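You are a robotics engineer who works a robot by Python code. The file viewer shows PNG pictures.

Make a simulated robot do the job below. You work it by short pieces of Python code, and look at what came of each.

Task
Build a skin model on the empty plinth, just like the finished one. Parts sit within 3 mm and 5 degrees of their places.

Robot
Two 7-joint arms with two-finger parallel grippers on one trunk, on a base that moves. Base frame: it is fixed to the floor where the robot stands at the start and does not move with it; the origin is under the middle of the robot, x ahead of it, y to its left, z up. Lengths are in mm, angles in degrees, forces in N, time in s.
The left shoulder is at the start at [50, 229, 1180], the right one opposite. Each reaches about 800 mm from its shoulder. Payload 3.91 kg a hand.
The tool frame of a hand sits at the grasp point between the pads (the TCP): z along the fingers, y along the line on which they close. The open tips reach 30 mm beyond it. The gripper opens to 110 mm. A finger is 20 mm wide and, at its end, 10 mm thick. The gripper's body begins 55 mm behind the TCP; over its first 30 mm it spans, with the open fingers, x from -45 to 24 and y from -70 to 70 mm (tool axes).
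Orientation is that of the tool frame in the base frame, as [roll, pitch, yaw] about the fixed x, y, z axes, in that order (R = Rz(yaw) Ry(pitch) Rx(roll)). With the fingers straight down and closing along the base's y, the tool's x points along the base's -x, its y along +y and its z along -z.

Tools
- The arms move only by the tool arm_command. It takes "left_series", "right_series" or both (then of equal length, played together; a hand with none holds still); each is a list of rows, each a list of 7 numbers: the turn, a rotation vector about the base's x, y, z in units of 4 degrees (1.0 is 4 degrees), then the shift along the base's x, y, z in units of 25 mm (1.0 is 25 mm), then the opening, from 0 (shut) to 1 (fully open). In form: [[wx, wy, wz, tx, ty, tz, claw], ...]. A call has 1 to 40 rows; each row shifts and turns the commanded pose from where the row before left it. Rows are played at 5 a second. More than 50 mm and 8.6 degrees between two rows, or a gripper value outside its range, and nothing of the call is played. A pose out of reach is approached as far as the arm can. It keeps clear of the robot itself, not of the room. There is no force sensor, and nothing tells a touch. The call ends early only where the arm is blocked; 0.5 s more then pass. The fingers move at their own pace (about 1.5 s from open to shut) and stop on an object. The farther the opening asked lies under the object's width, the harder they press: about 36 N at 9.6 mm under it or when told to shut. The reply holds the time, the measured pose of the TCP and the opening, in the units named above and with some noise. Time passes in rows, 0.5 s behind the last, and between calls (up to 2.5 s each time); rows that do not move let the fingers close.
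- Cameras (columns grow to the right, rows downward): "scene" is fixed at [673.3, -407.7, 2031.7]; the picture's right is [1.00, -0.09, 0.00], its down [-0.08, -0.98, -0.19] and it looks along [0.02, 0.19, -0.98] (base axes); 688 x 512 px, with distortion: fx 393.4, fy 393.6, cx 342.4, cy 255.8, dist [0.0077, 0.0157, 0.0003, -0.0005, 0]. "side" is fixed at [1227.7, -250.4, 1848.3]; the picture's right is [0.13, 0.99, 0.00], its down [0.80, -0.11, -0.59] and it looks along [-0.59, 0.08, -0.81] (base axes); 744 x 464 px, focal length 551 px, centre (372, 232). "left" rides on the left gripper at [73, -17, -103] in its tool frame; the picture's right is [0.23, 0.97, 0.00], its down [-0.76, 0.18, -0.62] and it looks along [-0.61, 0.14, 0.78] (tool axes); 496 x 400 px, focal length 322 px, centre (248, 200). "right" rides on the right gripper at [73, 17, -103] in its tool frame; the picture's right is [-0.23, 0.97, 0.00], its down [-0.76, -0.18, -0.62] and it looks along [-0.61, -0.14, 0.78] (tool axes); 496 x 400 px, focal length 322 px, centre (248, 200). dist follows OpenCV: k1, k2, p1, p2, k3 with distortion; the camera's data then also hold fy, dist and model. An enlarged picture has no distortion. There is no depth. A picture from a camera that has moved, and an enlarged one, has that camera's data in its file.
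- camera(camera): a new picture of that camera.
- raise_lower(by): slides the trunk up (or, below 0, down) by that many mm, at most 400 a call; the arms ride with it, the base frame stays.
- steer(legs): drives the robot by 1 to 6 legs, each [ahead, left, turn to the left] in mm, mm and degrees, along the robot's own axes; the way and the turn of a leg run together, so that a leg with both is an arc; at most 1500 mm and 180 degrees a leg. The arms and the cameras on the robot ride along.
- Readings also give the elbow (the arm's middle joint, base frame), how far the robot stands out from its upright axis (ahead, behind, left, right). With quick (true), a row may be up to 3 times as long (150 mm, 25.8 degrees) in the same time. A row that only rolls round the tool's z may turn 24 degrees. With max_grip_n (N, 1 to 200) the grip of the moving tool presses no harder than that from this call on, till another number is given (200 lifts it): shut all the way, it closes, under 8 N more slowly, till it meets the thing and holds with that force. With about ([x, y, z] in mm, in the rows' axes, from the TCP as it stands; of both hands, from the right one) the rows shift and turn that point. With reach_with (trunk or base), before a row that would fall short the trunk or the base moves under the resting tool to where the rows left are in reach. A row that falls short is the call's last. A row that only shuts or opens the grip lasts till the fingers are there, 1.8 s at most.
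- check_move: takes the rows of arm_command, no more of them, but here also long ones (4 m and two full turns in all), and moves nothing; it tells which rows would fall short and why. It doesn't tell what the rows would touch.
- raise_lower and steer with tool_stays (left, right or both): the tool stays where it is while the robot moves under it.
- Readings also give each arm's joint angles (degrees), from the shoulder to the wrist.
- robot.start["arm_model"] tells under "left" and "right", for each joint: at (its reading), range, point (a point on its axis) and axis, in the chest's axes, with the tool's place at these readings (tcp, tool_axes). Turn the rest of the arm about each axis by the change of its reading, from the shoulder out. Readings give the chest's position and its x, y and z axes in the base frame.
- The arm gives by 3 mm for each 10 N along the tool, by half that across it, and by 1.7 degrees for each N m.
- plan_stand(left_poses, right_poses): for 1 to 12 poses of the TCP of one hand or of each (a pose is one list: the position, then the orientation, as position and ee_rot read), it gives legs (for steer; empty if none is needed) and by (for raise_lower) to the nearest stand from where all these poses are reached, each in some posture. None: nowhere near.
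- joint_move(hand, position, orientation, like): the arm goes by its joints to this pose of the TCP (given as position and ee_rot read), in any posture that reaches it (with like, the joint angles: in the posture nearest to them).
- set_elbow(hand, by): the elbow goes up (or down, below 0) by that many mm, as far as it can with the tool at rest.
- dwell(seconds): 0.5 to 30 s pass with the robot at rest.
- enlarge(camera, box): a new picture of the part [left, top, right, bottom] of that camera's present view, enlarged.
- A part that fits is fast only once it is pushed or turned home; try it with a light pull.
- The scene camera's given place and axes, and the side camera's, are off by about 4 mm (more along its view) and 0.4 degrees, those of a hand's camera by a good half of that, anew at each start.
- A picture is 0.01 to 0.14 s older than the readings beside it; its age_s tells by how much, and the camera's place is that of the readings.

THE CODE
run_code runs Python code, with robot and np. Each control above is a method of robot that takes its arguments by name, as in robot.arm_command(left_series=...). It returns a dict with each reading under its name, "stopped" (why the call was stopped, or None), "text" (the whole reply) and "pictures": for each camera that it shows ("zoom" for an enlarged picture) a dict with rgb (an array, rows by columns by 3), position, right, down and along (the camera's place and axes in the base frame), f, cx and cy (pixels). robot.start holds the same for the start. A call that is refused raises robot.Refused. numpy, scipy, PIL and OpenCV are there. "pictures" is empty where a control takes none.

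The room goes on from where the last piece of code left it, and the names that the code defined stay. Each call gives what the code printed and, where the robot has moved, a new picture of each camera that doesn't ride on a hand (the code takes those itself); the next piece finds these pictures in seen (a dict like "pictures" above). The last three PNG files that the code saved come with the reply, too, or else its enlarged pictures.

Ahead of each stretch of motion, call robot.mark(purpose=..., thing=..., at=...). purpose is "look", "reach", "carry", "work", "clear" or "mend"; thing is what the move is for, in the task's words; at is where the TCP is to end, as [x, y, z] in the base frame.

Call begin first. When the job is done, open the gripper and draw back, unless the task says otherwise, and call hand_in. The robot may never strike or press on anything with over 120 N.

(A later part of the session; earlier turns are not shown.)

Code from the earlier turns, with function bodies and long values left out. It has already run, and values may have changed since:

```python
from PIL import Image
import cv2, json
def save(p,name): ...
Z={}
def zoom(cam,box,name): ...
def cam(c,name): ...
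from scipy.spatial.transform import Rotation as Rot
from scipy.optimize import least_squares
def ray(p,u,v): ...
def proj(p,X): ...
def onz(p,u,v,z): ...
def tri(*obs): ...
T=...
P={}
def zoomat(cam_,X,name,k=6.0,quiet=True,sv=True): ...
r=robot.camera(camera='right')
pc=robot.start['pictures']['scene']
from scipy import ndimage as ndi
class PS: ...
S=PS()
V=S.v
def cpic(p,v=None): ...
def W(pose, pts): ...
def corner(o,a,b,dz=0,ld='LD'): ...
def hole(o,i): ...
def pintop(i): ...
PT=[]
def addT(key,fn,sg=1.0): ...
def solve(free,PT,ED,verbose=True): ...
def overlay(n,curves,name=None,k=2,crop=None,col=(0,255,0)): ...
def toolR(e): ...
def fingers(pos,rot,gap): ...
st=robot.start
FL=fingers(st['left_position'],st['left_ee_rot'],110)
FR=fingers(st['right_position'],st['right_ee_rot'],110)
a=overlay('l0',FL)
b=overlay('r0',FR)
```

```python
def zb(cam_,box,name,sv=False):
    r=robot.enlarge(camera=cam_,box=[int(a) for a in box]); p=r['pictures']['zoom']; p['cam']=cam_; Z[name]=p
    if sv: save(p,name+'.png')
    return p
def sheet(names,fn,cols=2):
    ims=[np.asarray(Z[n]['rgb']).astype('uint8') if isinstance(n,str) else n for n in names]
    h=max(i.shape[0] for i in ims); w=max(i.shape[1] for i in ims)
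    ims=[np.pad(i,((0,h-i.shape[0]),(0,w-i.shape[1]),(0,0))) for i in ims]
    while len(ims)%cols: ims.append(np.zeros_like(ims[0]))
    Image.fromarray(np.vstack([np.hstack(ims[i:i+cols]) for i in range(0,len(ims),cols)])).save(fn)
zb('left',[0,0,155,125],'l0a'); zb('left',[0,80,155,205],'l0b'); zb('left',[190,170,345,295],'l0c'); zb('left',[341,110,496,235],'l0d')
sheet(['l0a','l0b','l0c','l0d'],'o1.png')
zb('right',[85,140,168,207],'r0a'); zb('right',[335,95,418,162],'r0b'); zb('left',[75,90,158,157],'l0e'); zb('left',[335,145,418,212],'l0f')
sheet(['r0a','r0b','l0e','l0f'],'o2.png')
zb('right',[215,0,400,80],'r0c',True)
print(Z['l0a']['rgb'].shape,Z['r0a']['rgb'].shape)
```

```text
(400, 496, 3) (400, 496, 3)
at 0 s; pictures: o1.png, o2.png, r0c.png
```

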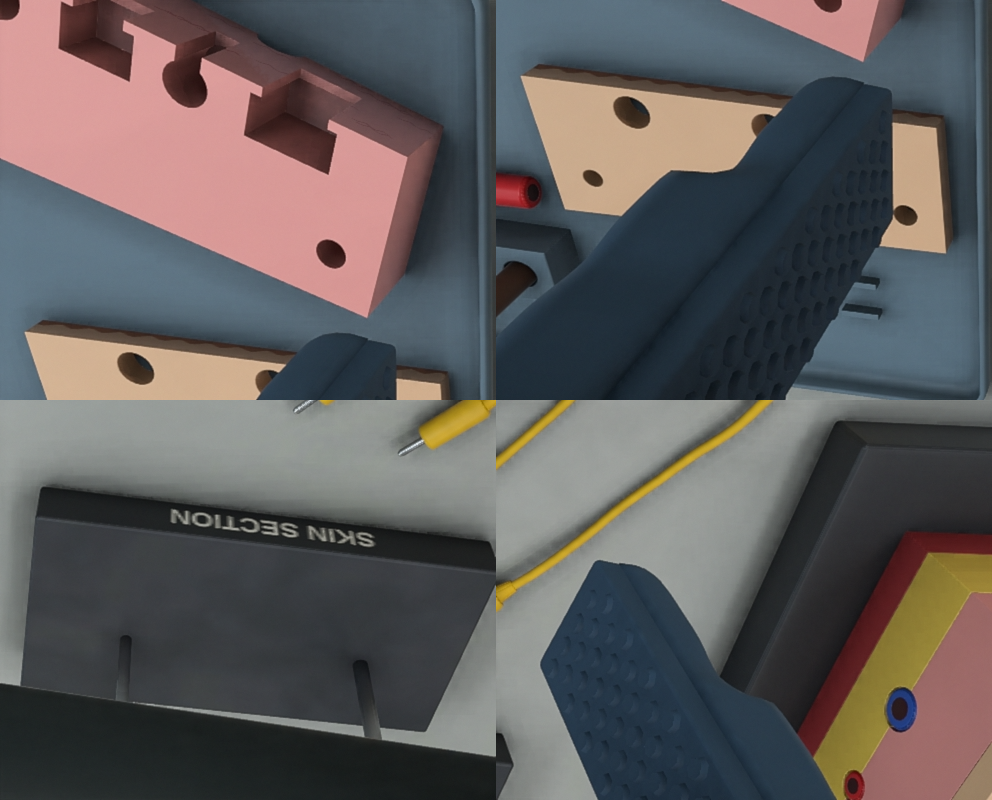

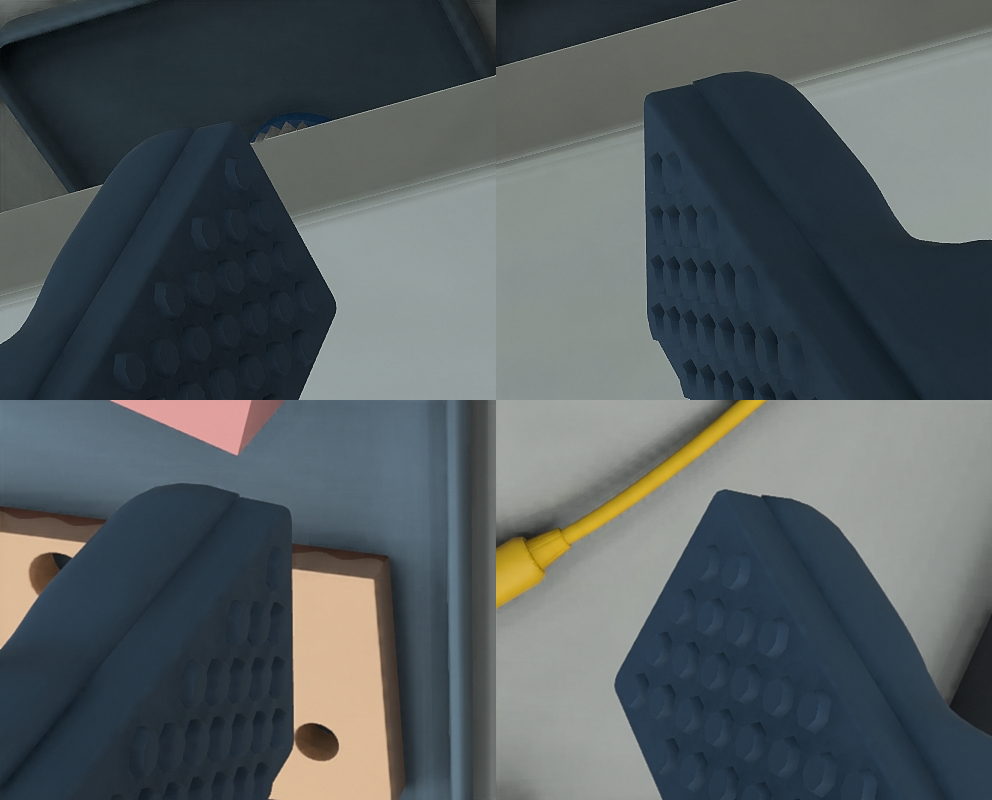

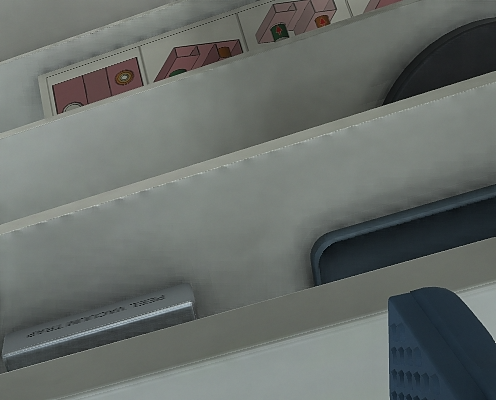

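```python
S.add('tip',[8.5,56,30],[2,2,0.3])
def tipfn(pos,rot,sx,sy,dy=0,dz=0,gap=110,jit=None):
    R=toolR(rot); pos=np.array(pos,float)
    def f(v):
        X=R@np.array([sx*v['tip'][0],sy*(v['tip'][1]-55+gap/2+dy),v['tip'][2]+dz])
        if jit is None: return pos+X
        j=v[jit]; return pos+j[:3]+Rot.from_rotvec(np.radians(j[3:])).apply(X)
    return f
# hand-camera observations of own fingertips, expressed in the tool frame
def tool_of_cam(p,hand):
    sg=-1 if hand=='left' else 1
    return None
LP,LR,RP,RR=st['left_position'],st['left_ee_rot'],st['right_position'],st['right_ee_rot']
for n in ['l0','r0']:
    pos,rot=(LP,LR) if n=='l0' else (RP,RR)
    R=toolR(rot); p=Z[n]
    print(n,np.round(R.T@(p['position']-pos),2).tolist(),[np.round(R.T@p[a],4).tolist() for a in('right','down','along')])
S.add('jL0',[0]*6,[.7,.7,.7,.08,.08,.08]); S.add('jR0',[0]*6,[.7,.7,.7,.08,.08,.08])
for n in ['l0','l0a','l0b','l0c','l0d','l0e','l0f']: Z[n]['jit']='jL0'
for n in ['r0','r0a','r0b']: Z[n]['jit']='jR0'
tl=lambda sx,sy,**k: tipfn(LP,LR,sx,sy,jit='jL0',**k); tr=lambda sx,sy,**k: tipfn(RP,RR,sx,sy,jit='jR0',**k)
PTF=[('r0a',238,119,tr(1,-1),4),('r0a',338,307,tr(-1,-1),4),('r0b',149,93,tr(1,1),4),('r0b',154,335,tr(-1,1),4),
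('l0e',291,107,tl(1,-1),4),('l0e',293,352,tl(-1,-1),4),('l0f',224,88,tl(1,1),4),('l0f',117,285,tl(-1,1),4),
('s6_LH',222.5,334,tl(-1,-1),1.5),('s6_LH',516.5,305,tl(-1,1),1.5),('s6_LH',502,271,tl(1,1),1.5),
('s6_RH',257,316,tr(-1,-1),1.5),('s6_RH',512,290.5,tr(-1,1),1.5),('c6_LH',357,391.7,tl(0,-1,dy=8.5,dz=-1),2),('c6_RH',372,356,tr(-1,-1),1.5)]
PTL=[('l0a',331,254,hole('pink',0),1),('l0a',367.5,317.5,corner('pink',1,-1),1),('l0a',407,157,corner('pink',1,1),1),
('l0b',97,178,hole('tan',1),1),('l0b',409,215,hole('tan',0),1),('l0b',25,76,corner('tan',-1,1),1),('l0b',450,253,corner('tan',1,-1),1),('l0b',69,209,corner('tan',-1,-1),1),
('l0c',126,239,hole('pl',1),2),('l0c',361,265,hole('pl',0),2),('l0c',37,117,corner('pl',-1,1,0,'plLD'),2),('l0c',428,331,corner('pl',1,-1,0,'plLD'),2)]
FREE=['scene','side','left','right','jL0','jR0','tip','LD','holes','red','yel','pink','tan','pl','fin','plLD','pinH']
s=solve(FREE,PT+PTF+PTL,[])
for n,u,w,fn,sg in PTF+PTL: print(n,proj(cpic(Z[n]),fn(V))-[u,w],end='; ')
```

```text
l0 [71.9, -15.22, -102.83] [[0.2269, 0.9739, 0.0031], [-0.7618, 0.1795, -0.6225], [-0.6068, 0.1389, 0.7826]]
r0 [73.98, 17.5, -102.37] [[-0.2267, 0.9739, -0.0002], [-0.7598, -0.177, -0.6255], [-0.6093, -0.1417, 0.7802]]
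scene [1.11, -0.63, 4.22, -0.24, 0.09, -0.21] +- [2.75, 2.5, 2.46, 0.12, 0.14, 0.11]
side [1.16, -1.32, 0.29, 0.1, -0.14, 0.01] +- [2.32, 2.68, 2.52, 0.14, 0.11, 0.11]
left [-1.98, -4.23, 3.21, 0.04, -0.01, 0.26] +- [0.44, 0.5, 0.7, 0.17, 0.15, 0.11]
right [2.71, -1.61, -3.22, 0.08, 0.1, -0.14] +- [0.75, 0.71, 0.83, 0.24, 0.23, 0.16]
jL0 [0.28, 0.1, -0.11, 0.01, 0.0, -0.0] +- [0.64, 0.65, 0.65, 0.08, 0.08, 0.08]
jR0 [-0.28, -0.17, 0.14, 0.01, 0.01, 0.0] +- [0.64, 0.65, 0.66, 0.08, 0.08, 0.08]
tip [9.8, 55.74, 29.93] +- [0.14, 0.25, 0.3]
LD [149.55, 55.71] +- [0.47, 0.32]
holes [59.86, -60.1, -12.0] +- [0.29, 0.3, 0.24]
red [554.58, -287.74, 900.09, -86.74] +- [0.98, 0.86, 1.68, 0.32]
yel [590.06, -408.41, 911.44, -178.39] +- [1.04, 1.04, 1.73, 0.29]
pink [547.1, -122.0, 926.08, 76.24] +- [0.81, 0.7, 1.17, 0.25]
tan [660.82, -111.52, 896.17, 95.03] +- [0.93, 0.82, 1.35, 0.19]
pl [788.59, 167.97, 906.23, 93.91] +- [1.19, 1.14, 1.49, 0.16]
fin [639.03, 412.98, 1004.63, 10.1] +- [1.41, 1.73, 1.8, 0.2]
plLD [218.65, 118.35] +- [0.89, 0.7]
pinH [96.97] +- [0.75]
cost 17.1 n 244
r0a [-1.5  0.8]; r0a [1.2 0.7]; r0b [1.5 2. ]; r0b [-0.6 -9.9]; l0e [-0.7 -0.9]; l0e [ 0.2 -1.9]; l0f [-0.   0.5]; l0f [-0.8  0.9]; s6_LH [0.3 0.8]; s6_LH [0.3 1. ]; s6_LH [-0.6 -1.1]; s6_RH [ 0.  -0.2]; s6_RH [-0.2  0.5]; c6_LH [-1.4 -1.4]; c6_RH [ 0.4 -0.6]; l0a [ 0.2 -0.1]; l0a [-0.3 -0.3]; l0a [0.2 0.3]; l0b [-0.1  0.2]; l0b [0.6 0.1]; l0b [-0.4 -0.3]; l0b [0.1 0.1]; l0b [0.5 0.2]; l0c [ 0.2 -0.7]; l0c [-0.5 -1.3]; l0c [-0.3  0.6]; l0c [-1.5  1. ];
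at 0 s; pictures: none, as the robot has not moved
```

```python
def mount(hand):
    sg=1 if hand=='right' else -1
    al=np.array([-0.6079,-0.1415*sg,0.7813]); al/=np.linalg.norm(al)
    r=np.array([-0.2267*sg,0.9739,0]); r-=al*(r@al); r/=np.linalg.norm(r)
    d=np.cross(al,r)
    return np.array([73.04,17.0*sg,-103.0]),np.array([r,d,al]).T
def toolpose(p):
    t,M=mount(p['cam']); A=np.array([p['right'],p['down'],p['along']],float).T
    U,_,Vt=np.linalg.svd(A); R=U@Vt@M.T
    return np.array(p['position'])-R@t,R
def eul(R): return Rot.from_matrix(R).as_euler('xyz',degrees=True)
LP,R_=toolpose(Z['l0']); LR=eul(R_); RP,R_=toolpose(Z['r0']); RR=eul(R_); print(LP,np.round(LR,2).tolist(),RP,np.round(RR,2).tolist())
PTF=[('r0a',238,119,tr(1,-1),3),('r0a',338,307,tr(-1,-1),3),('r0b',149,93,tr(1,1),3),('r0b',154,328,tr(-1,1),8),
('l0e',291,107,tl(1,-1),3),('l0e',293,352,tl(-1,-1),4),('l0f',224,88,tl(1,1),3),('l0f',117,285,tl(-1,1),3),
('s6_LH',222.5,334,tl(-1,-1),1.5),('s6_LH',516.5,305,tl(-1,1),1.5),('s6_LH',502,271,tl(1,1),1.5),
('s6_RH',257,316,tr(-1,-1),1.5),('s6_RH',512,290.5,tr(-1,1),1.5),('c6_LH',357,391.7,tl(0,-1,dy=8.5,dz=-1),2),('c6_RH',372,356,tr(-1,-1),1.5)]
S.add('jL0',[0]*6,[.3,.3,.3,.05,.05,.05]); S.add('jR0',[0]*6,[.3,.3,.3,.05,.05,.05])
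s=solve(FREE,PT+PTF+PTL,[],False)
def measure(e,rad=4,thr=6):
    p=Z[e['pic']]
    if 'f32' not in p: p['f32']=ndi.gaussian_filter(np.asarray(p['rgb'],np.float32),(0.7,0.7,0))
    im=p['f32']; H,W_=im.shape[:2]
    q=proj(cpic(p),e['fn'](V)); t=np.gradient(q,axis=0); t/=np.linalg.norm(t,axis=1)[:,None]+1e-9; n=np.stack([-t[:,1],t[:,0]],1)
    ss=np.arange(-rad-1,rad+1.01,0.25); X=q[:,None,:]+ss[None,:,None]*n[:,None,:]
    prof=np.mean([np.stack([ndi.map_coordinates(im[...,c],[X[...,1]-0.5+o*t[:,1:2],X[...,0]-0.5+o*t[:,0:1]],order=1,mode='nearest') for c in range(3)],-1) for o in(-1,0,1)],0)
    g=np.linalg.norm(prof[:,8:]-prof[:,:-8],axis=2)/2; sc=ss[4:-4]
    i=g.argmax(1); gm=g.max(1)
    w=np.clip(g-0.6*gm[:,None],0,None)*(abs(sc[None]-sc[i][:,None])<2); off=(w*sc).sum(1)/(w.sum(1)+1e-9)
    e['meas']=q+off[:,None]*n; e['nrm']=n
    e['ok']=(gm>thr)&(i>0)&(i<len(sc)-1)&(q[:,0]>4)&(q[:,1]>4)&(q[:,0]<W_-4)&(q[:,1]<H-4)
    e['off']=off
def seg(f0,f1,n=12,a=0.06,b=0.94):
    t=np.linspace(a,b,n)[:,None]
    return lambda v: f0(v)*(1-t)+f1(v)*t
def circ(fc,fr,n=14,a0=0,a1=360):
    a=np.radians(np.linspace(a0,a1,n,endpoint=False)); u=np.stack([np.cos(a),np.sin(a),0*a],1)
    return lambda v: fc(v)+u*fr(v)
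def mk(pic,fn,sg=0.7): return dict(pic=pic,fn=fn,sg=sg)
def layer_edges(o,pic,front=True,holes=(0,1)):
    cs=[corner(o,1,1),corner(o,1,-1),corner(o,-1,-1),corner(o,-1,1)]
    E=[mk(pic,seg(cs[0],cs[1],6)),mk(pic,seg(cs[2],cs[3],6))]
    if o=='yel':
        for a,b in((0.03,0.28),(0.75,0.97)): E+=[mk(pic,seg(cs[1],cs[2],5,a,b)),mk(pic,seg(cs[0],cs[3],5,a,b))]
    else:
        E.append(mk(pic,seg(cs[1],cs[2])))
        if o=='pink': E+=[mk(pic,seg(cs[0],cs[3],4,0.02,0.12)),mk(pic,seg(cs[0],cs[3],4,0.82,0.98))]
        elif front: E.append(mk(pic,seg(cs[0],cs[3])))
    for i in holes: E.append(mk(pic,circ(hole(o,i),lambda v,i=i:v['hr'][i])))
    return E
ED=[]
for o in ['red','yel','pink','tan','fin']:
    for c in 'sc': ED+=layer_edges(o,c+'6_'+o,holes=(0,1))
ED+=layer_edges('pink','l0a',holes=(0,))
S.add('pr',[3.8,2.9])
def pinside(pic,i,sg,z0=8,z1=85,o='pl'):
    cp=cpic(Z[pic])['position']; t=np.linspace(z0,z1,8)[:,None]
    def f(v):
        b=W(v[o],[v['holes'][i],v['holes'][2],0]); d=b-cp; n=np.array([-d[1],d[0],0]); n/=np.linalg.norm(n)
        return b+sg*n*v['pr'][i]+t*np.array([0,0,1.])
    return f
for pic,i in(('s6_plA',1),('c6_plA',1),('s6_plB',0),('c6_plB',0)):
    for sg in(-1,1): ED.append(mk(pic,pinside(pic,i,sg)))
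for rad in (4,2.5):
    for e in ED: measure(e,rad)
    s=solve(FREE+['hr','pr'],[(a,b,c,d,e*2) for a,b,c,d,e in PT]+PTF+PTL,ED,rad<3)
def edov(pic,k=1): return overlay(pic,[e['fn'](V) for e in ED if e['pic']==pic],k=k)
sheet([edov(n) for n in['s6_yel','c6_yel','s6_plB','c6_plB']],'o1.png')
```

```text
[ 507.1   72.5 1165.3] [-179.9, -0.08, -179.99] [ 361.3 -304.   999.9] [-179.99, 0.0, 180.0]
scene [0.61, -0.09, 4.25, -0.19, 0.13, -0.19] +- [1.63, 1.23, 1.6, 0.05, 0.08, 0.08]
side [2.34, 1.45, -1.52, 0.21, -0.17, 0.08] +- [1.48, 1.04, 1.67, 0.05, 0.07, 0.07]
left [-1.02, -3.15, 3.82, 0.15, 0.01, 0.26] +- [0.31, 0.38, 0.57, 0.12, 0.1, 0.08]
right [2.95, -2.27, -3.9, 0.1, 0.12, -0.07] +- [0.73, 0.69, 0.72, 0.23, 0.23, 0.13]
jL0 [0.0, 0.02, -0.04, 0.01, 0.01, -0.01] +- [0.29, 0.29, 0.29, 0.05, 0.05, 0.05]
jR0 [-0.01, -0.04, 0.05, 0.0, 0.0, 0.0] +- [0.29, 0.29, 0.29, 0.05, 0.05, 0.05]
tip [9.79, 55.93, 29.93] +- [0.11, 0.21, 0.3]
LD [150.14, 55.97] +- [0.24, 0.1]
holes [60.12, -60.13, -12.0] +- [0.1, 0.11, 0.04]
red [554.99, -287.17, 899.29, -86.81] +- [0.56, 0.5, 0.8, 0.09]
yel [590.54, -408.04, 911.35, -178.44] +- [0.65, 0.67, 0.81, 0.09]
pink [547.44, -121.34, 925.47, 76.23] +- [0.47, 0.35, 0.74, 0.09]
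tan [661.39, -110.77, 895.18, 95.0] +- [0.54, 0.44, 0.83, 0.09]
pl [789.61, 169.29, 904.87, 93.89] +- [0.77, 0.65, 1.07, 0.09]
fin [639.52, 414.86, 1003.78, 10.29] +- [0.91, 0.87, 0.86, 0.1]
plLD [219.26, 118.44] +- [1.09, 1.12]
pinH [96.78] +- [1.05]
hr [4.63, 3.65] +- [0.02, 0.03]
pr [3.97, 3.0] +- [0.05, 0.05]
cost 38.2 n 955
at 0 s; pictures: o1.png
```

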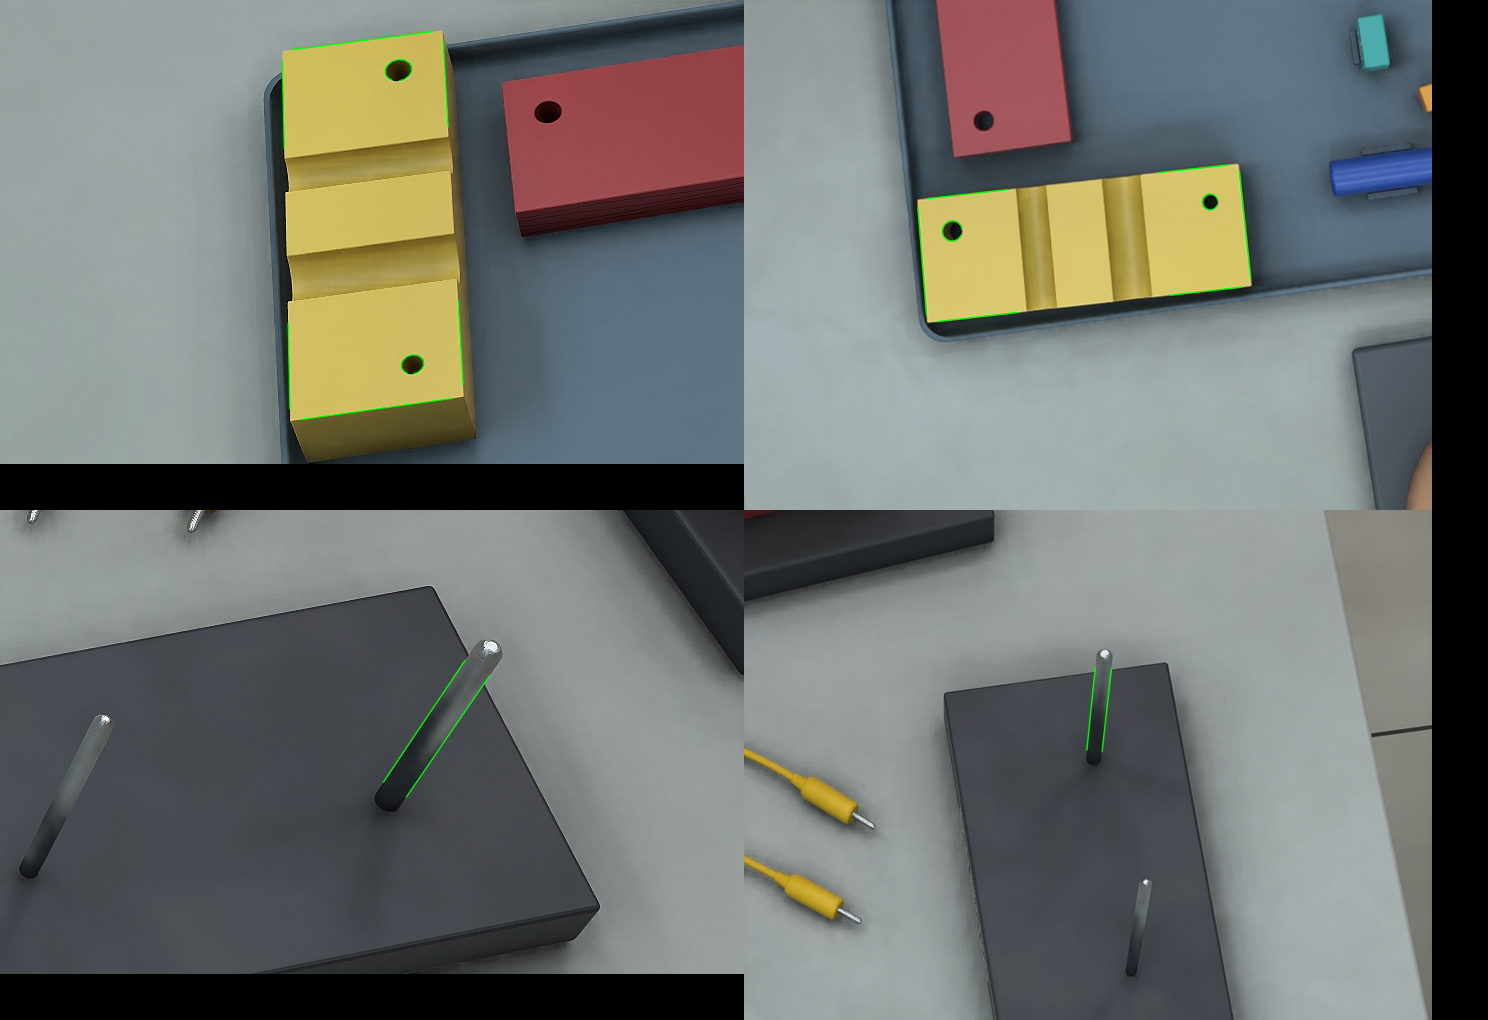

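```python
S.add('LD',[150,56],[.05,.05]); S.add('holes',[60,-60,-12],[.03,.03,.03])
PT2=[(a,b,c,d,e*2) for a,b,c,d,e in PT]
s=solve(FREE+['hr','pr'],PT2+PTF+PTL,ED,False)
for k in ['red','yel','pink','tan','pl','fin']: print(k,np.round(V[k],2).tolist())
def loc(o,X):
    p=V[o] if isinstance(o,str) else o; c,s_=np.cos(np.radians(p[3])),np.sin(np.radians(p[3])); return (np.asarray(X)-p[:3])@np.array([[c,-s_,0],[s_,c,0],[0,0,1]])
def lz(o,n,u,v,dz=0): return loc(o,onz(cpic(Z[n]),u,v,V[o][2]+dz))
print('grooves',[lz('yel','s6_yel',*q) for q in[(285,158),(447,137),(286,192),(450,171),(288,255),(453,233),(289,301),(457,279)]])
def rect(n,pose,xr,yr,dz=0,k=8):
    xs=np.arange(xr[0],xr[1],1/k)+0.5/k; ys=np.arange(yr[1],yr[0],-1/k)-0.5/k
    X,Y=np.meshgrid(xs,ys); q=proj(cpic(Z[n]),W(pose,np.stack([X,Y,X*0+dz],-1).reshape(-1,3))).reshape(X.shape+(2,))
    return cv2.remap(np.asarray(Z[n]['rgb']).astype('uint8'),(q[...,0]-.5).astype('float32'),(q[...,1]-.5).astype('float32'),cv2.INTER_CUBIC)
def ticks(im,xr,yr,k,step=5):
    im=im.copy()
    for x in range(int(np.ceil(xr[0]/step))*step,int(xr[1])+1,step):
        u=int(round((x-xr[0])*k)); cv2.line(im,(u,0),(u,8),(255,255,255),1)
        if x%(2*step)==0: cv2.putText(im,str(x),(u-10,22),0,0.4,(255,255,255),1)
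    for y in range(int(np.ceil(yr[0]/step))*step,int(yr[1])+1,step):
        u=int(round((yr[1]-y)*k)); cv2.line(im,(0,u),(8,u),(255,255,255),1); cv2.putText(im,str(y),(10,u+4),0,0.4,(255,255,255),1)
    return im
xr,yr=(-60,70),(5,35)
sheet([ticks(rect(n,V['pink'],xr,yr,k=10),xr,yr,10) for n in['s6_pink','c6_pink','l0a']]+[ticks(rect('s6_tan',V['tan'],xr,yr,k=10),xr,yr,10)],'o1.png',1)
def ctri(*obs):
    A=np.zeros((3,3));b=np.zeros(3);rs=[]
    for n,u,v in obs:
        o,d=ray(cpic(Z[n]),u,v);M=np.eye(3)-np.outer(d,d);A+=M;b+=M@o;rs.append((o,M))
    X=np.linalg.solve(A,b)
    return X,[round(float(np.linalg.norm(M@(X-o))),1) for o,M in rs]
for k in['fin hair1','fin hair2','fin blue','fin red','fin bot -x-y','fin bot +x-y']: X,e=ctri(*T[k]); print(k,loc('fin',X),e)
for k in['hairA tip','hairB tip']: print(k,ctri(*T[k]))
def up(n,box,k=4):
    im=np.asarray(Z[n]['rgb']).astype('uint8')[box[1]:box[3],box[0]:box[2]]
    return cv2.resize(im,None,fx=k,fy=k,interpolation=cv2.INTER_CUBIC)
sheet([up('s6_small',(180,140,480,360),3),up('c_small',(310,270,480,490),3)],'o2.png')
```

```text
red [555.03, -286.91, 899.65, -86.8]
yel [590.55, -407.63, 911.67, -178.43]
pink [547.45, -121.28, 925.8, 76.24]
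tan [661.26, -110.72, 895.56, 95.01]
pl [789.28, 169.01, 905.24, 93.89]
fin [639.35, 414.24, 1004.07, 10.3]
grooves [array([29.1, 27.8,  0. ]), array([ 28.9, -27.4,   0. ]), array([15. , 27.7,  0. ]), array([ 14.6, -27.7,   0. ]), array([-10.7,  27.5,   0. ]), array([-10.8, -27.5,  -0. ]), array([-29. ,  27.5,   0. ]), array([-29.3, -28. ,   0. ])]
fin hair1 [-37.9  18.   49.8] [0.2, 0.2]
fin hair2 [12.  18.6 49.4] [0.4, 0.4]
fin blue [-20.4 -27.7 -53.5] [0.0, 0.0]
fin red [ 21.9 -27.7 -53.7] [0.1, 0.1]
fin bot -x-y [ -75.2  -25.9 -100.8] [0.3, 0.3]
fin bot +x-y [ 74.8 -25.4 -99.9] [1.0, 1.0]
hairA tip (array([ 725.7, -201.5,  971.8]), [0.1, 0.1])
hairB tip (array([ 729.1, -261.6,  972.4]), [0.2, 0.2])
at 0 s; pictures: o1.png, o2.png
```

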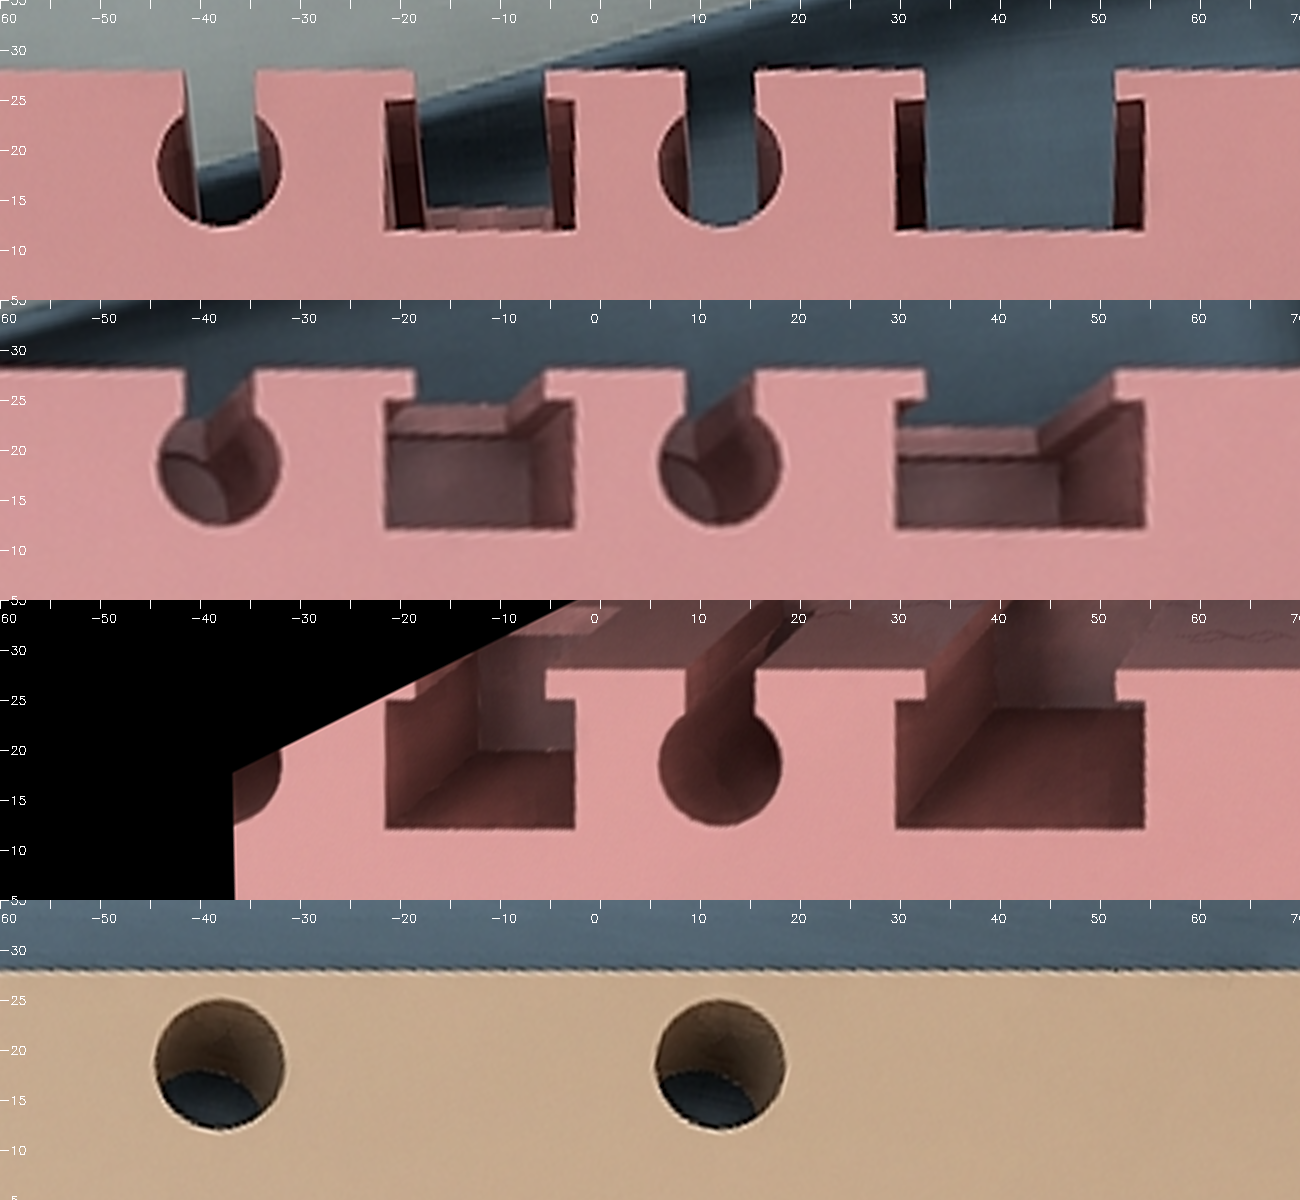

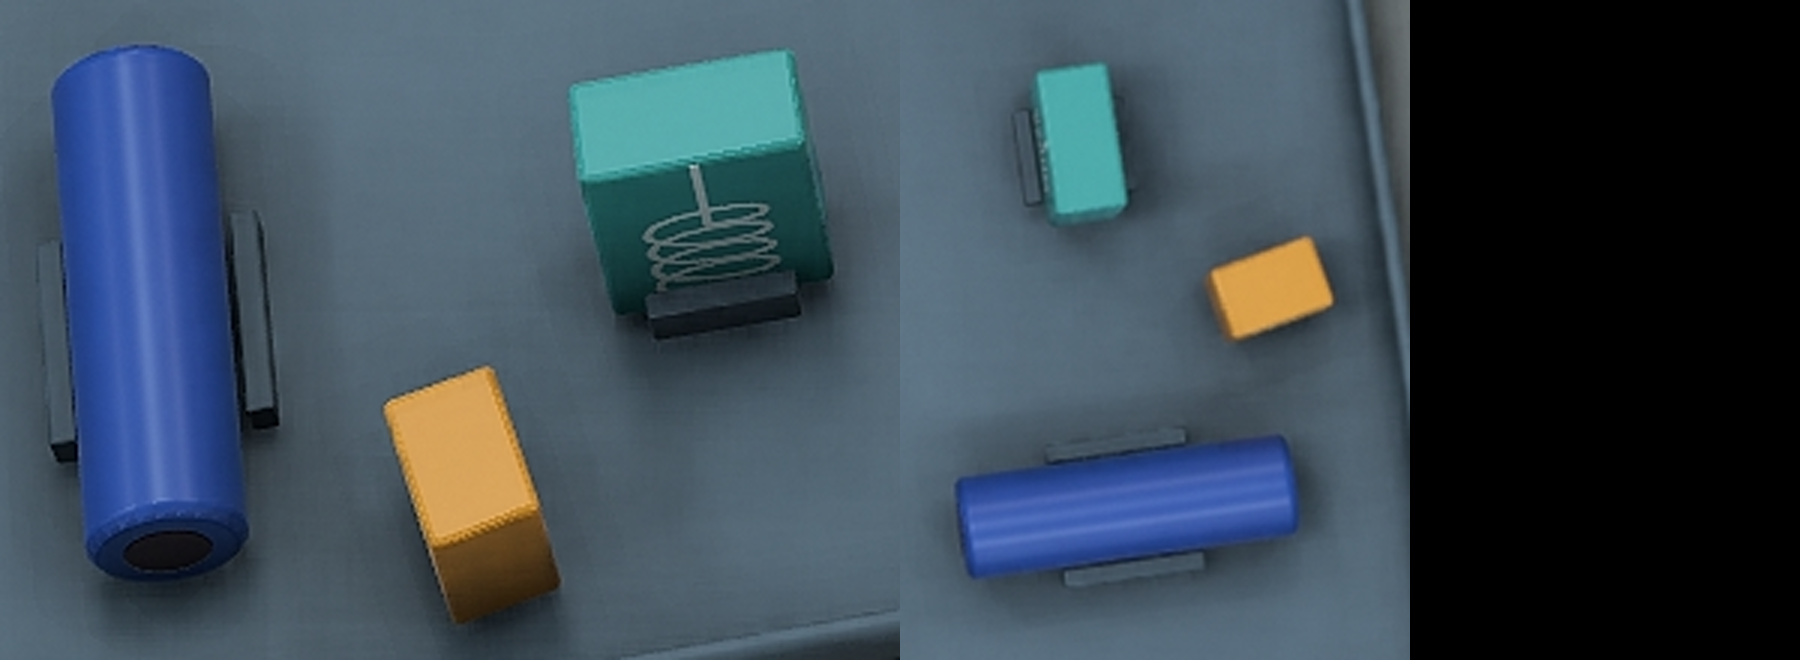

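```python
def s3(u,v): return ('s6_small',180+u/3,140+v/3)
def c3(u,v): return ('c_small',310+u/3,270+v/3)
te=[ctri(s3(569,86),c3(153,214)),ctri(s3(793,48),c3(134,70)),ctri(s3(806,148),c3(208,62)),ctri(s3(582,183),c3(228,204))]
og=[ctri(s3(383,403),c3(334,340)),ctri(s3(492,365),c3(309,268)),ctri(s3(540,508),c3(410,235)),ctri(s3(437,547),c3(434,305))]
for q in(te,og):
    X=np.array([a for a,_ in q]); print(X,[e for _,e in q],X.mean(0),[round(np.linalg.norm(X[i]-X[(i+1)%4]),1) for i in range(4)])
    print([round(np.degrees(np.arctan2(*(X[(i+1)%4]-X[i])[[1,0]])),1) for i in range(4)])
# floor from vertical edges
def drop(n,top,uv):
    zs=np.arange(0,60,0.1); q=proj(cpic(Z[n]),top-zs[:,None]*[0,0,1]); d=np.linalg.norm(q-uv,axis=1); return zs[d.argmin()].round(1),d.min().round(1)
print('pink h',drop('s6_pink',corner('pink',-1,-1)(V),(148,325)),drop('s6_pink',corner('pink',1,-1)(V),(570,361)))
print('red h',drop('s6_yel',corner('red',1,1)(V),(522,236)),'yel h',drop('s6_yel',corner('yel',-1,-1)(V),(476,438)),'tan h',drop('s6_hair',corner('tan',-1,-1)(V),(497,197)))
print('teal h',drop('s6_small',te[2][0],(180+834/3,140+277/3)),'orange h',drop('s6_small',og[3][0],(180+455/3,140+624/3)))
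print('plinth h',drop('s_pl',corner('pl',-1,-1,0,'plLD')(V),(149,435)))
# tubes
S.add('blue',[735,-392,892,1.5]); S.add('redt',[699,-228,889.5,93]); S.add('rb',[8,56]); S.add('rr',[6,56])
a=onz(cpic(Z['c_small']),330,446,892); b=onz(cpic(Z['c_small']),442,433,892); print(a,b); V['blue']=np.r_[(a+b)/2,np.degrees(np.arctan2(*(b-a)[[1,0]]))]
a=onz(cpic(Z['c_small']),291,181,889.5); b=onz(cpic(Z['c_small']),272,77,889.5); print(a,b); V['redt']=np.r_[(a+b)/2,np.degrees(np.arctan2(*(b-a)[[1,0]]))]
def tubeside(pic,o,rk,sg,t0=-22,t1=22,n=10):
    cp=cpic(Z[pic])['position']; t=np.linspace(t0,t1,n)[:,None]
    def f(v):
        c=v[o][:3]; ax=W(v[o],[1,0,0])-c; d=c-cp; n_=np.cross(ax,d); n_/=np.linalg.norm(n_)
        return c+sg*n_*v[rk][0]+t*ax
    return f
EDs=[mk(p,tubeside(p,'blue','rb',sg)) for p in('s6_small','c_small') for sg in(-1,1)]+[mk(p,tubeside(p,'redt','rr',sg,-22,12)) for p in('s6_hair','c_small') for sg in(-1,1)]
for rad in(4,2):
    for e in EDs: measure(e,rad)
    solve(['blue','redt','rb','rr'],[],EDs,rad==2)
def ring(o,rk,t):
    a=np.linspace(0,2*np.pi,30); return W(V[o],np.stack([a*0+t,V[rk][0]*np.cos(a),V[rk][0]*np.sin(a)],1))
cur=[ring(o,rk,t) for o,rk in(('blue','rb'),('redt','rr')) for t in(-28,28)]
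sheet([overlay('s6_small',cur,k=3,crop=(170,130,300,350)),overlay('c_small',cur,k=3,crop=(310,390,470,490)),overlay('s6_hair',cur,k=3,crop=(210,130,500,370)),overlay('c_small',cur,k=3,crop=(240,30,400,230))],'o1.png')
```

```text
[[ 726.8 -338.5  914.1]
 [ 725.8 -314.7  914.7]
 [ 738.1 -314.2  915.2]
 [ 739.2 -337.8  915.5]] [[0.2, 0.2], [0.2, 0.2], [0.0, 0.0], [0.1, 0.1]] [ 732.5 -326.3  914.9] [np.float64(23.9), np.float64(12.3), np.float64(23.6), np.float64(12.5)]
[np.float64(92.4), np.float64(2.3), np.float64(-87.3), np.float64(-176.5)]
[[ 755.4 -360.8  903.1]
 [ 752.5 -349.   903.1]
 [ 769.7 -344.8  903.5]
 [ 772.5 -356.2  902.9]] [[0.1, 0.1], [0.2, 0.2], [0.1, 0.1], [0.4, 0.4]] [ 762.5 -352.7  903.1] [np.float64(12.2), np.float64(17.7), np.float64(11.7), np.float64(17.7)]
[np.float64(103.9), np.float64(13.6), np.float64(-76.2), np.float64(-164.7)]
pink h (np.float64(41.5), np.float64(0.4)) (np.float64(41.1), np.float64(0.3))
red h (np.float64(14.7), np.float64(0.8)) yel h (np.float64(27.0), np.float64(0.3)) tan h (np.float64(10.3), np.float64(2.6))
teal h (np.float64(30.0), np.float64(0.1)) orange h (np.float64(18.4), np.float64(0.4))
plinth h (np.float64(21.8), np.float64(1.2))
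[ 707.7 -387.7  892. ] [ 764.2 -385.9  892. ]
[ 699.5 -252.3  889.5] [ 694.3 -197.4  889.5]
Traceback (most recent call last):
  File "code13", line 29, in <module>
    solve(['blue','redt','rb','rr'],[],EDs,rad==2)
    ~~~~~^^^^^^^^^^^^^^^^^^^^^^^^^^^^^^^^^^^^^^^^^
  File "code8", line 62, in solve
    s=least_squares(res,x0,method='lm',diff_step=None,x_scale=1.0)
  File "code8", line 58, in res
    r=np.concatenate(r)
ValueError: need at least one array to concatenate
at 0 s; pictures: none, as the robot has not moved
```

```python
S.add('blue',[736,-386.8,892,1.8],[1,4,3,3]); S.add('redt',[696.9,-224.9,890,95.4],[4,1,3,3]); S.add('rb',[8.3],1); S.add('rr',[6.2],1)
for rad in(5,2):
    for e in EDs: measure(e,rad)
    print([int(e['ok'].sum()) for e in EDs])
    solve(['blue','redt','rb','rr'],[],EDs,rad==2)
def ring(o,rk,t):
    a=np.linspace(0,2*np.pi,30); return W(V[o],np.stack([a*0+t,V[rk][0]*np.cos(a),V[rk][0]*np.sin(a)],1))
cur=[ring(o,rk,t) for o,rk in(('blue','rb'),('redt','rr')) for t in(-28,28)]
sheet([overlay('s6_small',cur,k=3,crop=(170,130,300,350)),overlay('c_small',cur,k=3,crop=(310,390,470,490)),overlay('s6_hair',cur,k=3,crop=(210,130,500,370)),overlay('c_small',cur,k=3,crop=(240,30,400,230))],'o1.png')
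```

```text
[10, 8, 10, 10, 10, 10, 10, 10]
[10, 10, 8, 10, 10, 10, 10, 10]
blue [736.0, -386.39, 892.42, 2.95] +- [1.0, 0.1, 0.79, 0.18]
redt [697.07, -224.9, 889.65, 95.89] +- [0.14, 1.0, 0.19, 0.27]
rb [8.42] +- [0.04]
rr [6.46] +- [0.05]
cost 14.7 n 98
at 0 s; pictures: o1.png
```

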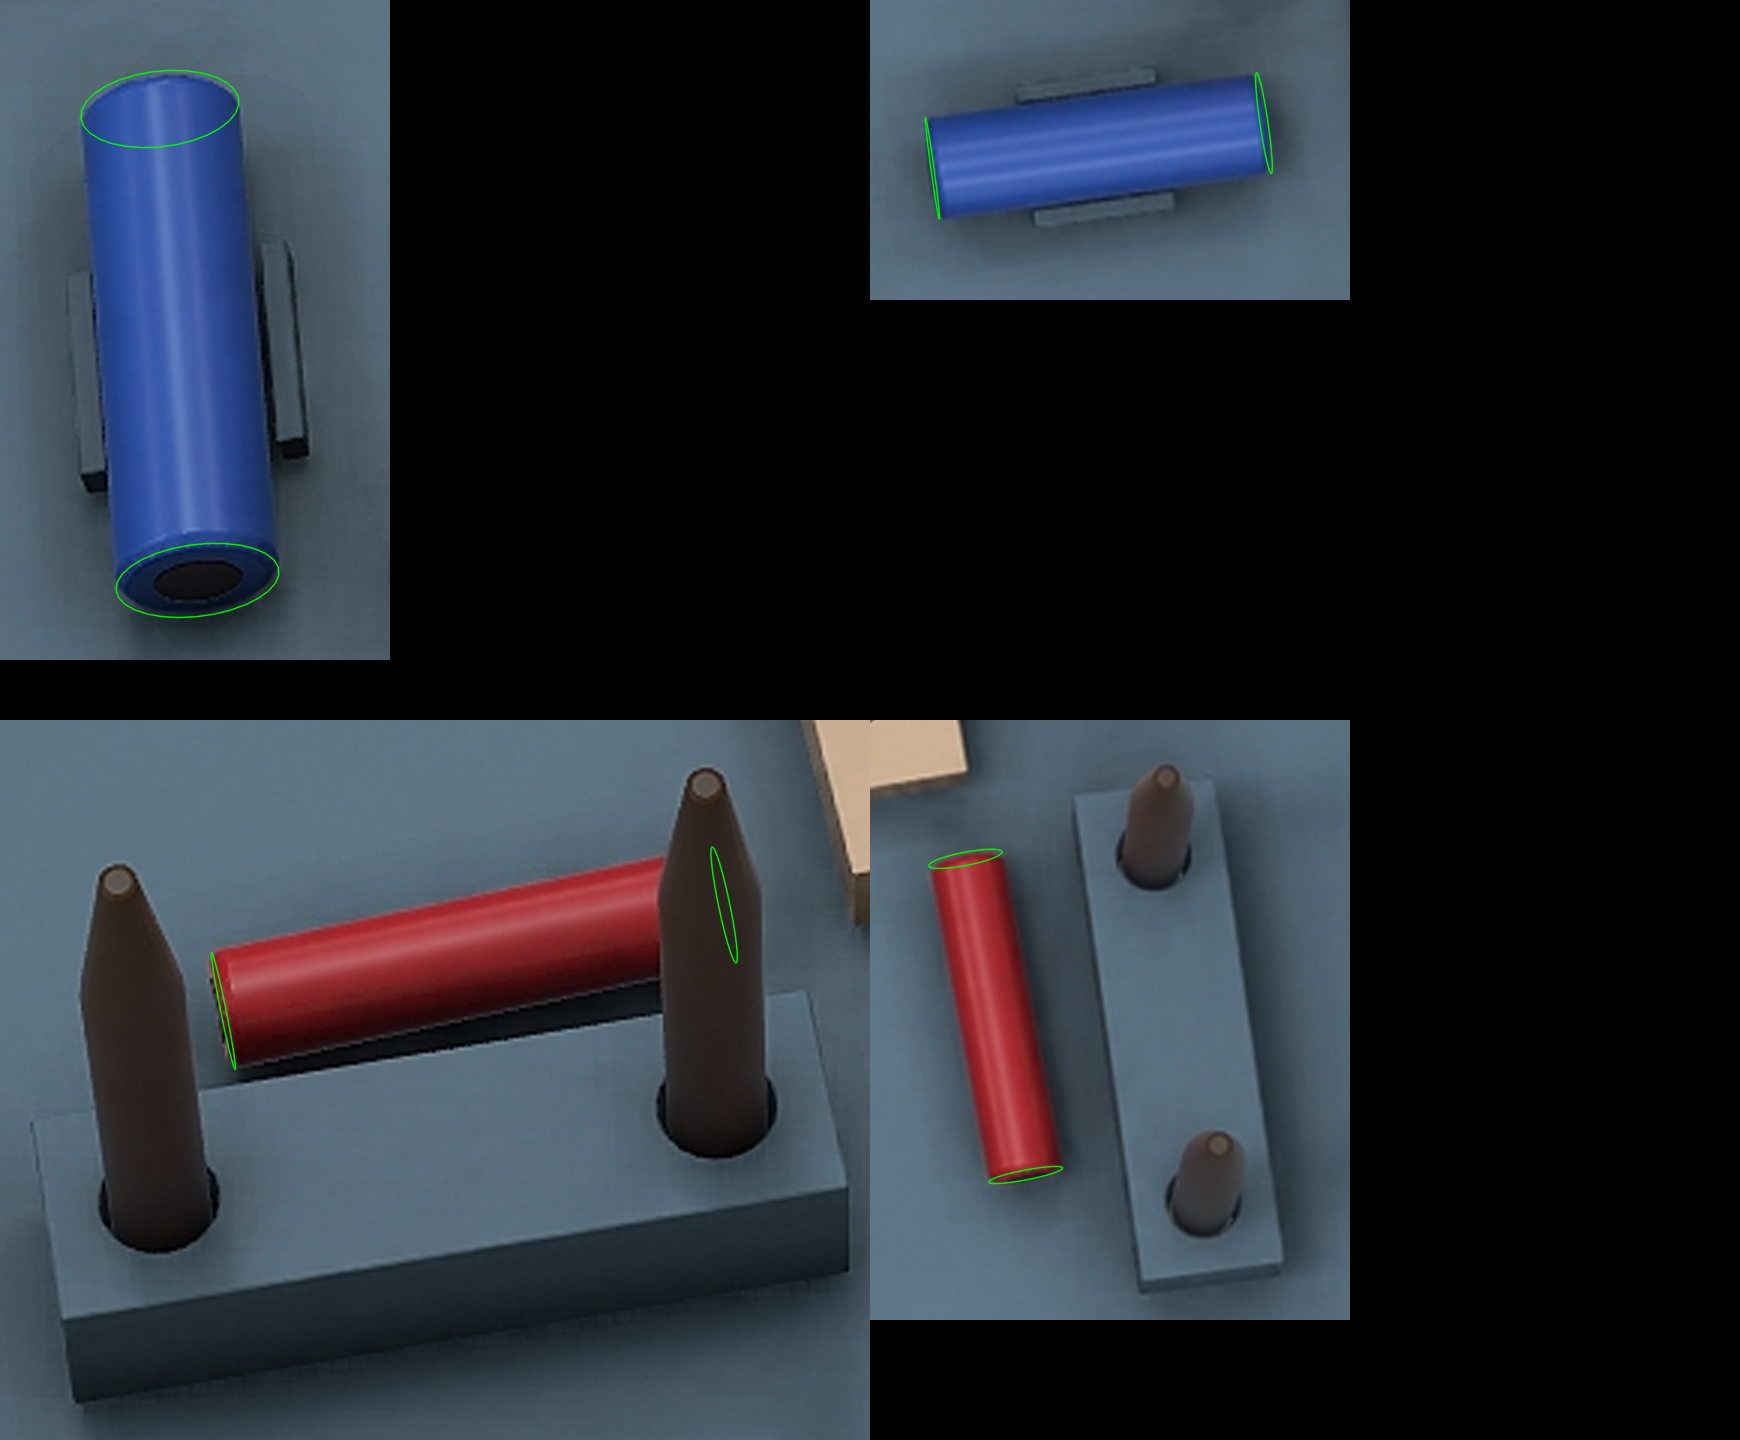

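```python
def Rdown(psi,tilt=0):
    c,s_=np.cos(np.radians(psi)),np.sin(np.radians(psi))
    x=np.array([c,s_,0]); z=np.array([0,0,-1.]); return np.array([x,np.cross(z,x),z]).T
def pose6(p,psi): return [float(a) for a in p]+[float(a) for a in eul(Rdown(psi))]
poses=[pose6(*q) for q in [((555,-287,916),273.2),((789,169,1045),93.9),((789,169,937),93.9),((590,-408,926),181.6),((736,-386,920),183),((697,-228,917),95.9),((788,191,976),183.9),((547,-121,930),76.2),((762,-353,925),193.6),((768,210,1030),93.9),((770,180,1110),93.9),((661,-111,916),95)]]
r=robot.plan_stand(right_poses=poses); print(r['text'])
zb('scene',[60,130,260,300],'c_rob'); zb('side',[300,0,520,200],'s_rob')
sheet(['c_rob','s_rob'],'o1.png')
# holder corners
hz=[ctri(('s6_hair',210+32/3,130+(1121-720)/3),('c_small',240+(1141-870)/3,30+(1280-720)/3)),ctri(('s6_hair',210+806/3,130+(990-720)/3),('c_small',240+(1075-870)/3,30+(796-720)/3)),ctri(('s6_hair',210+847/3,130+(1187-720)/3),('c_small',240+(1213-870)/3,30+(779-720)/3)),ctri(('s6_hair',210+65/3,130+(1320-720)/3),('c_small',240+(1281-870)/3,30+(1262-720)/3))]
for X,e in hz: print(X,e,loc('redt',X))
```

```text
legs: [[75.0, 0.0, 0.0], [0.0, 0.0, 60.0]]
by: 0.0
[ 717.6 -274.   902.7] [0.1, 0.1] [-51.  -15.3  13. ]
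[ 713.5 -190.3  903.7] [0.0, 0.0] [ 32.7 -19.9  14. ]
[ 737.3 -189.1  903.2] [0.1, 0.1] [ 31.5 -43.7  13.5]
[ 741.4 -272.7  902.4] [0.1, 0.1] [-52.1 -39.1  12.7]
at 0 s; pictures: scene, side, o1.png
```

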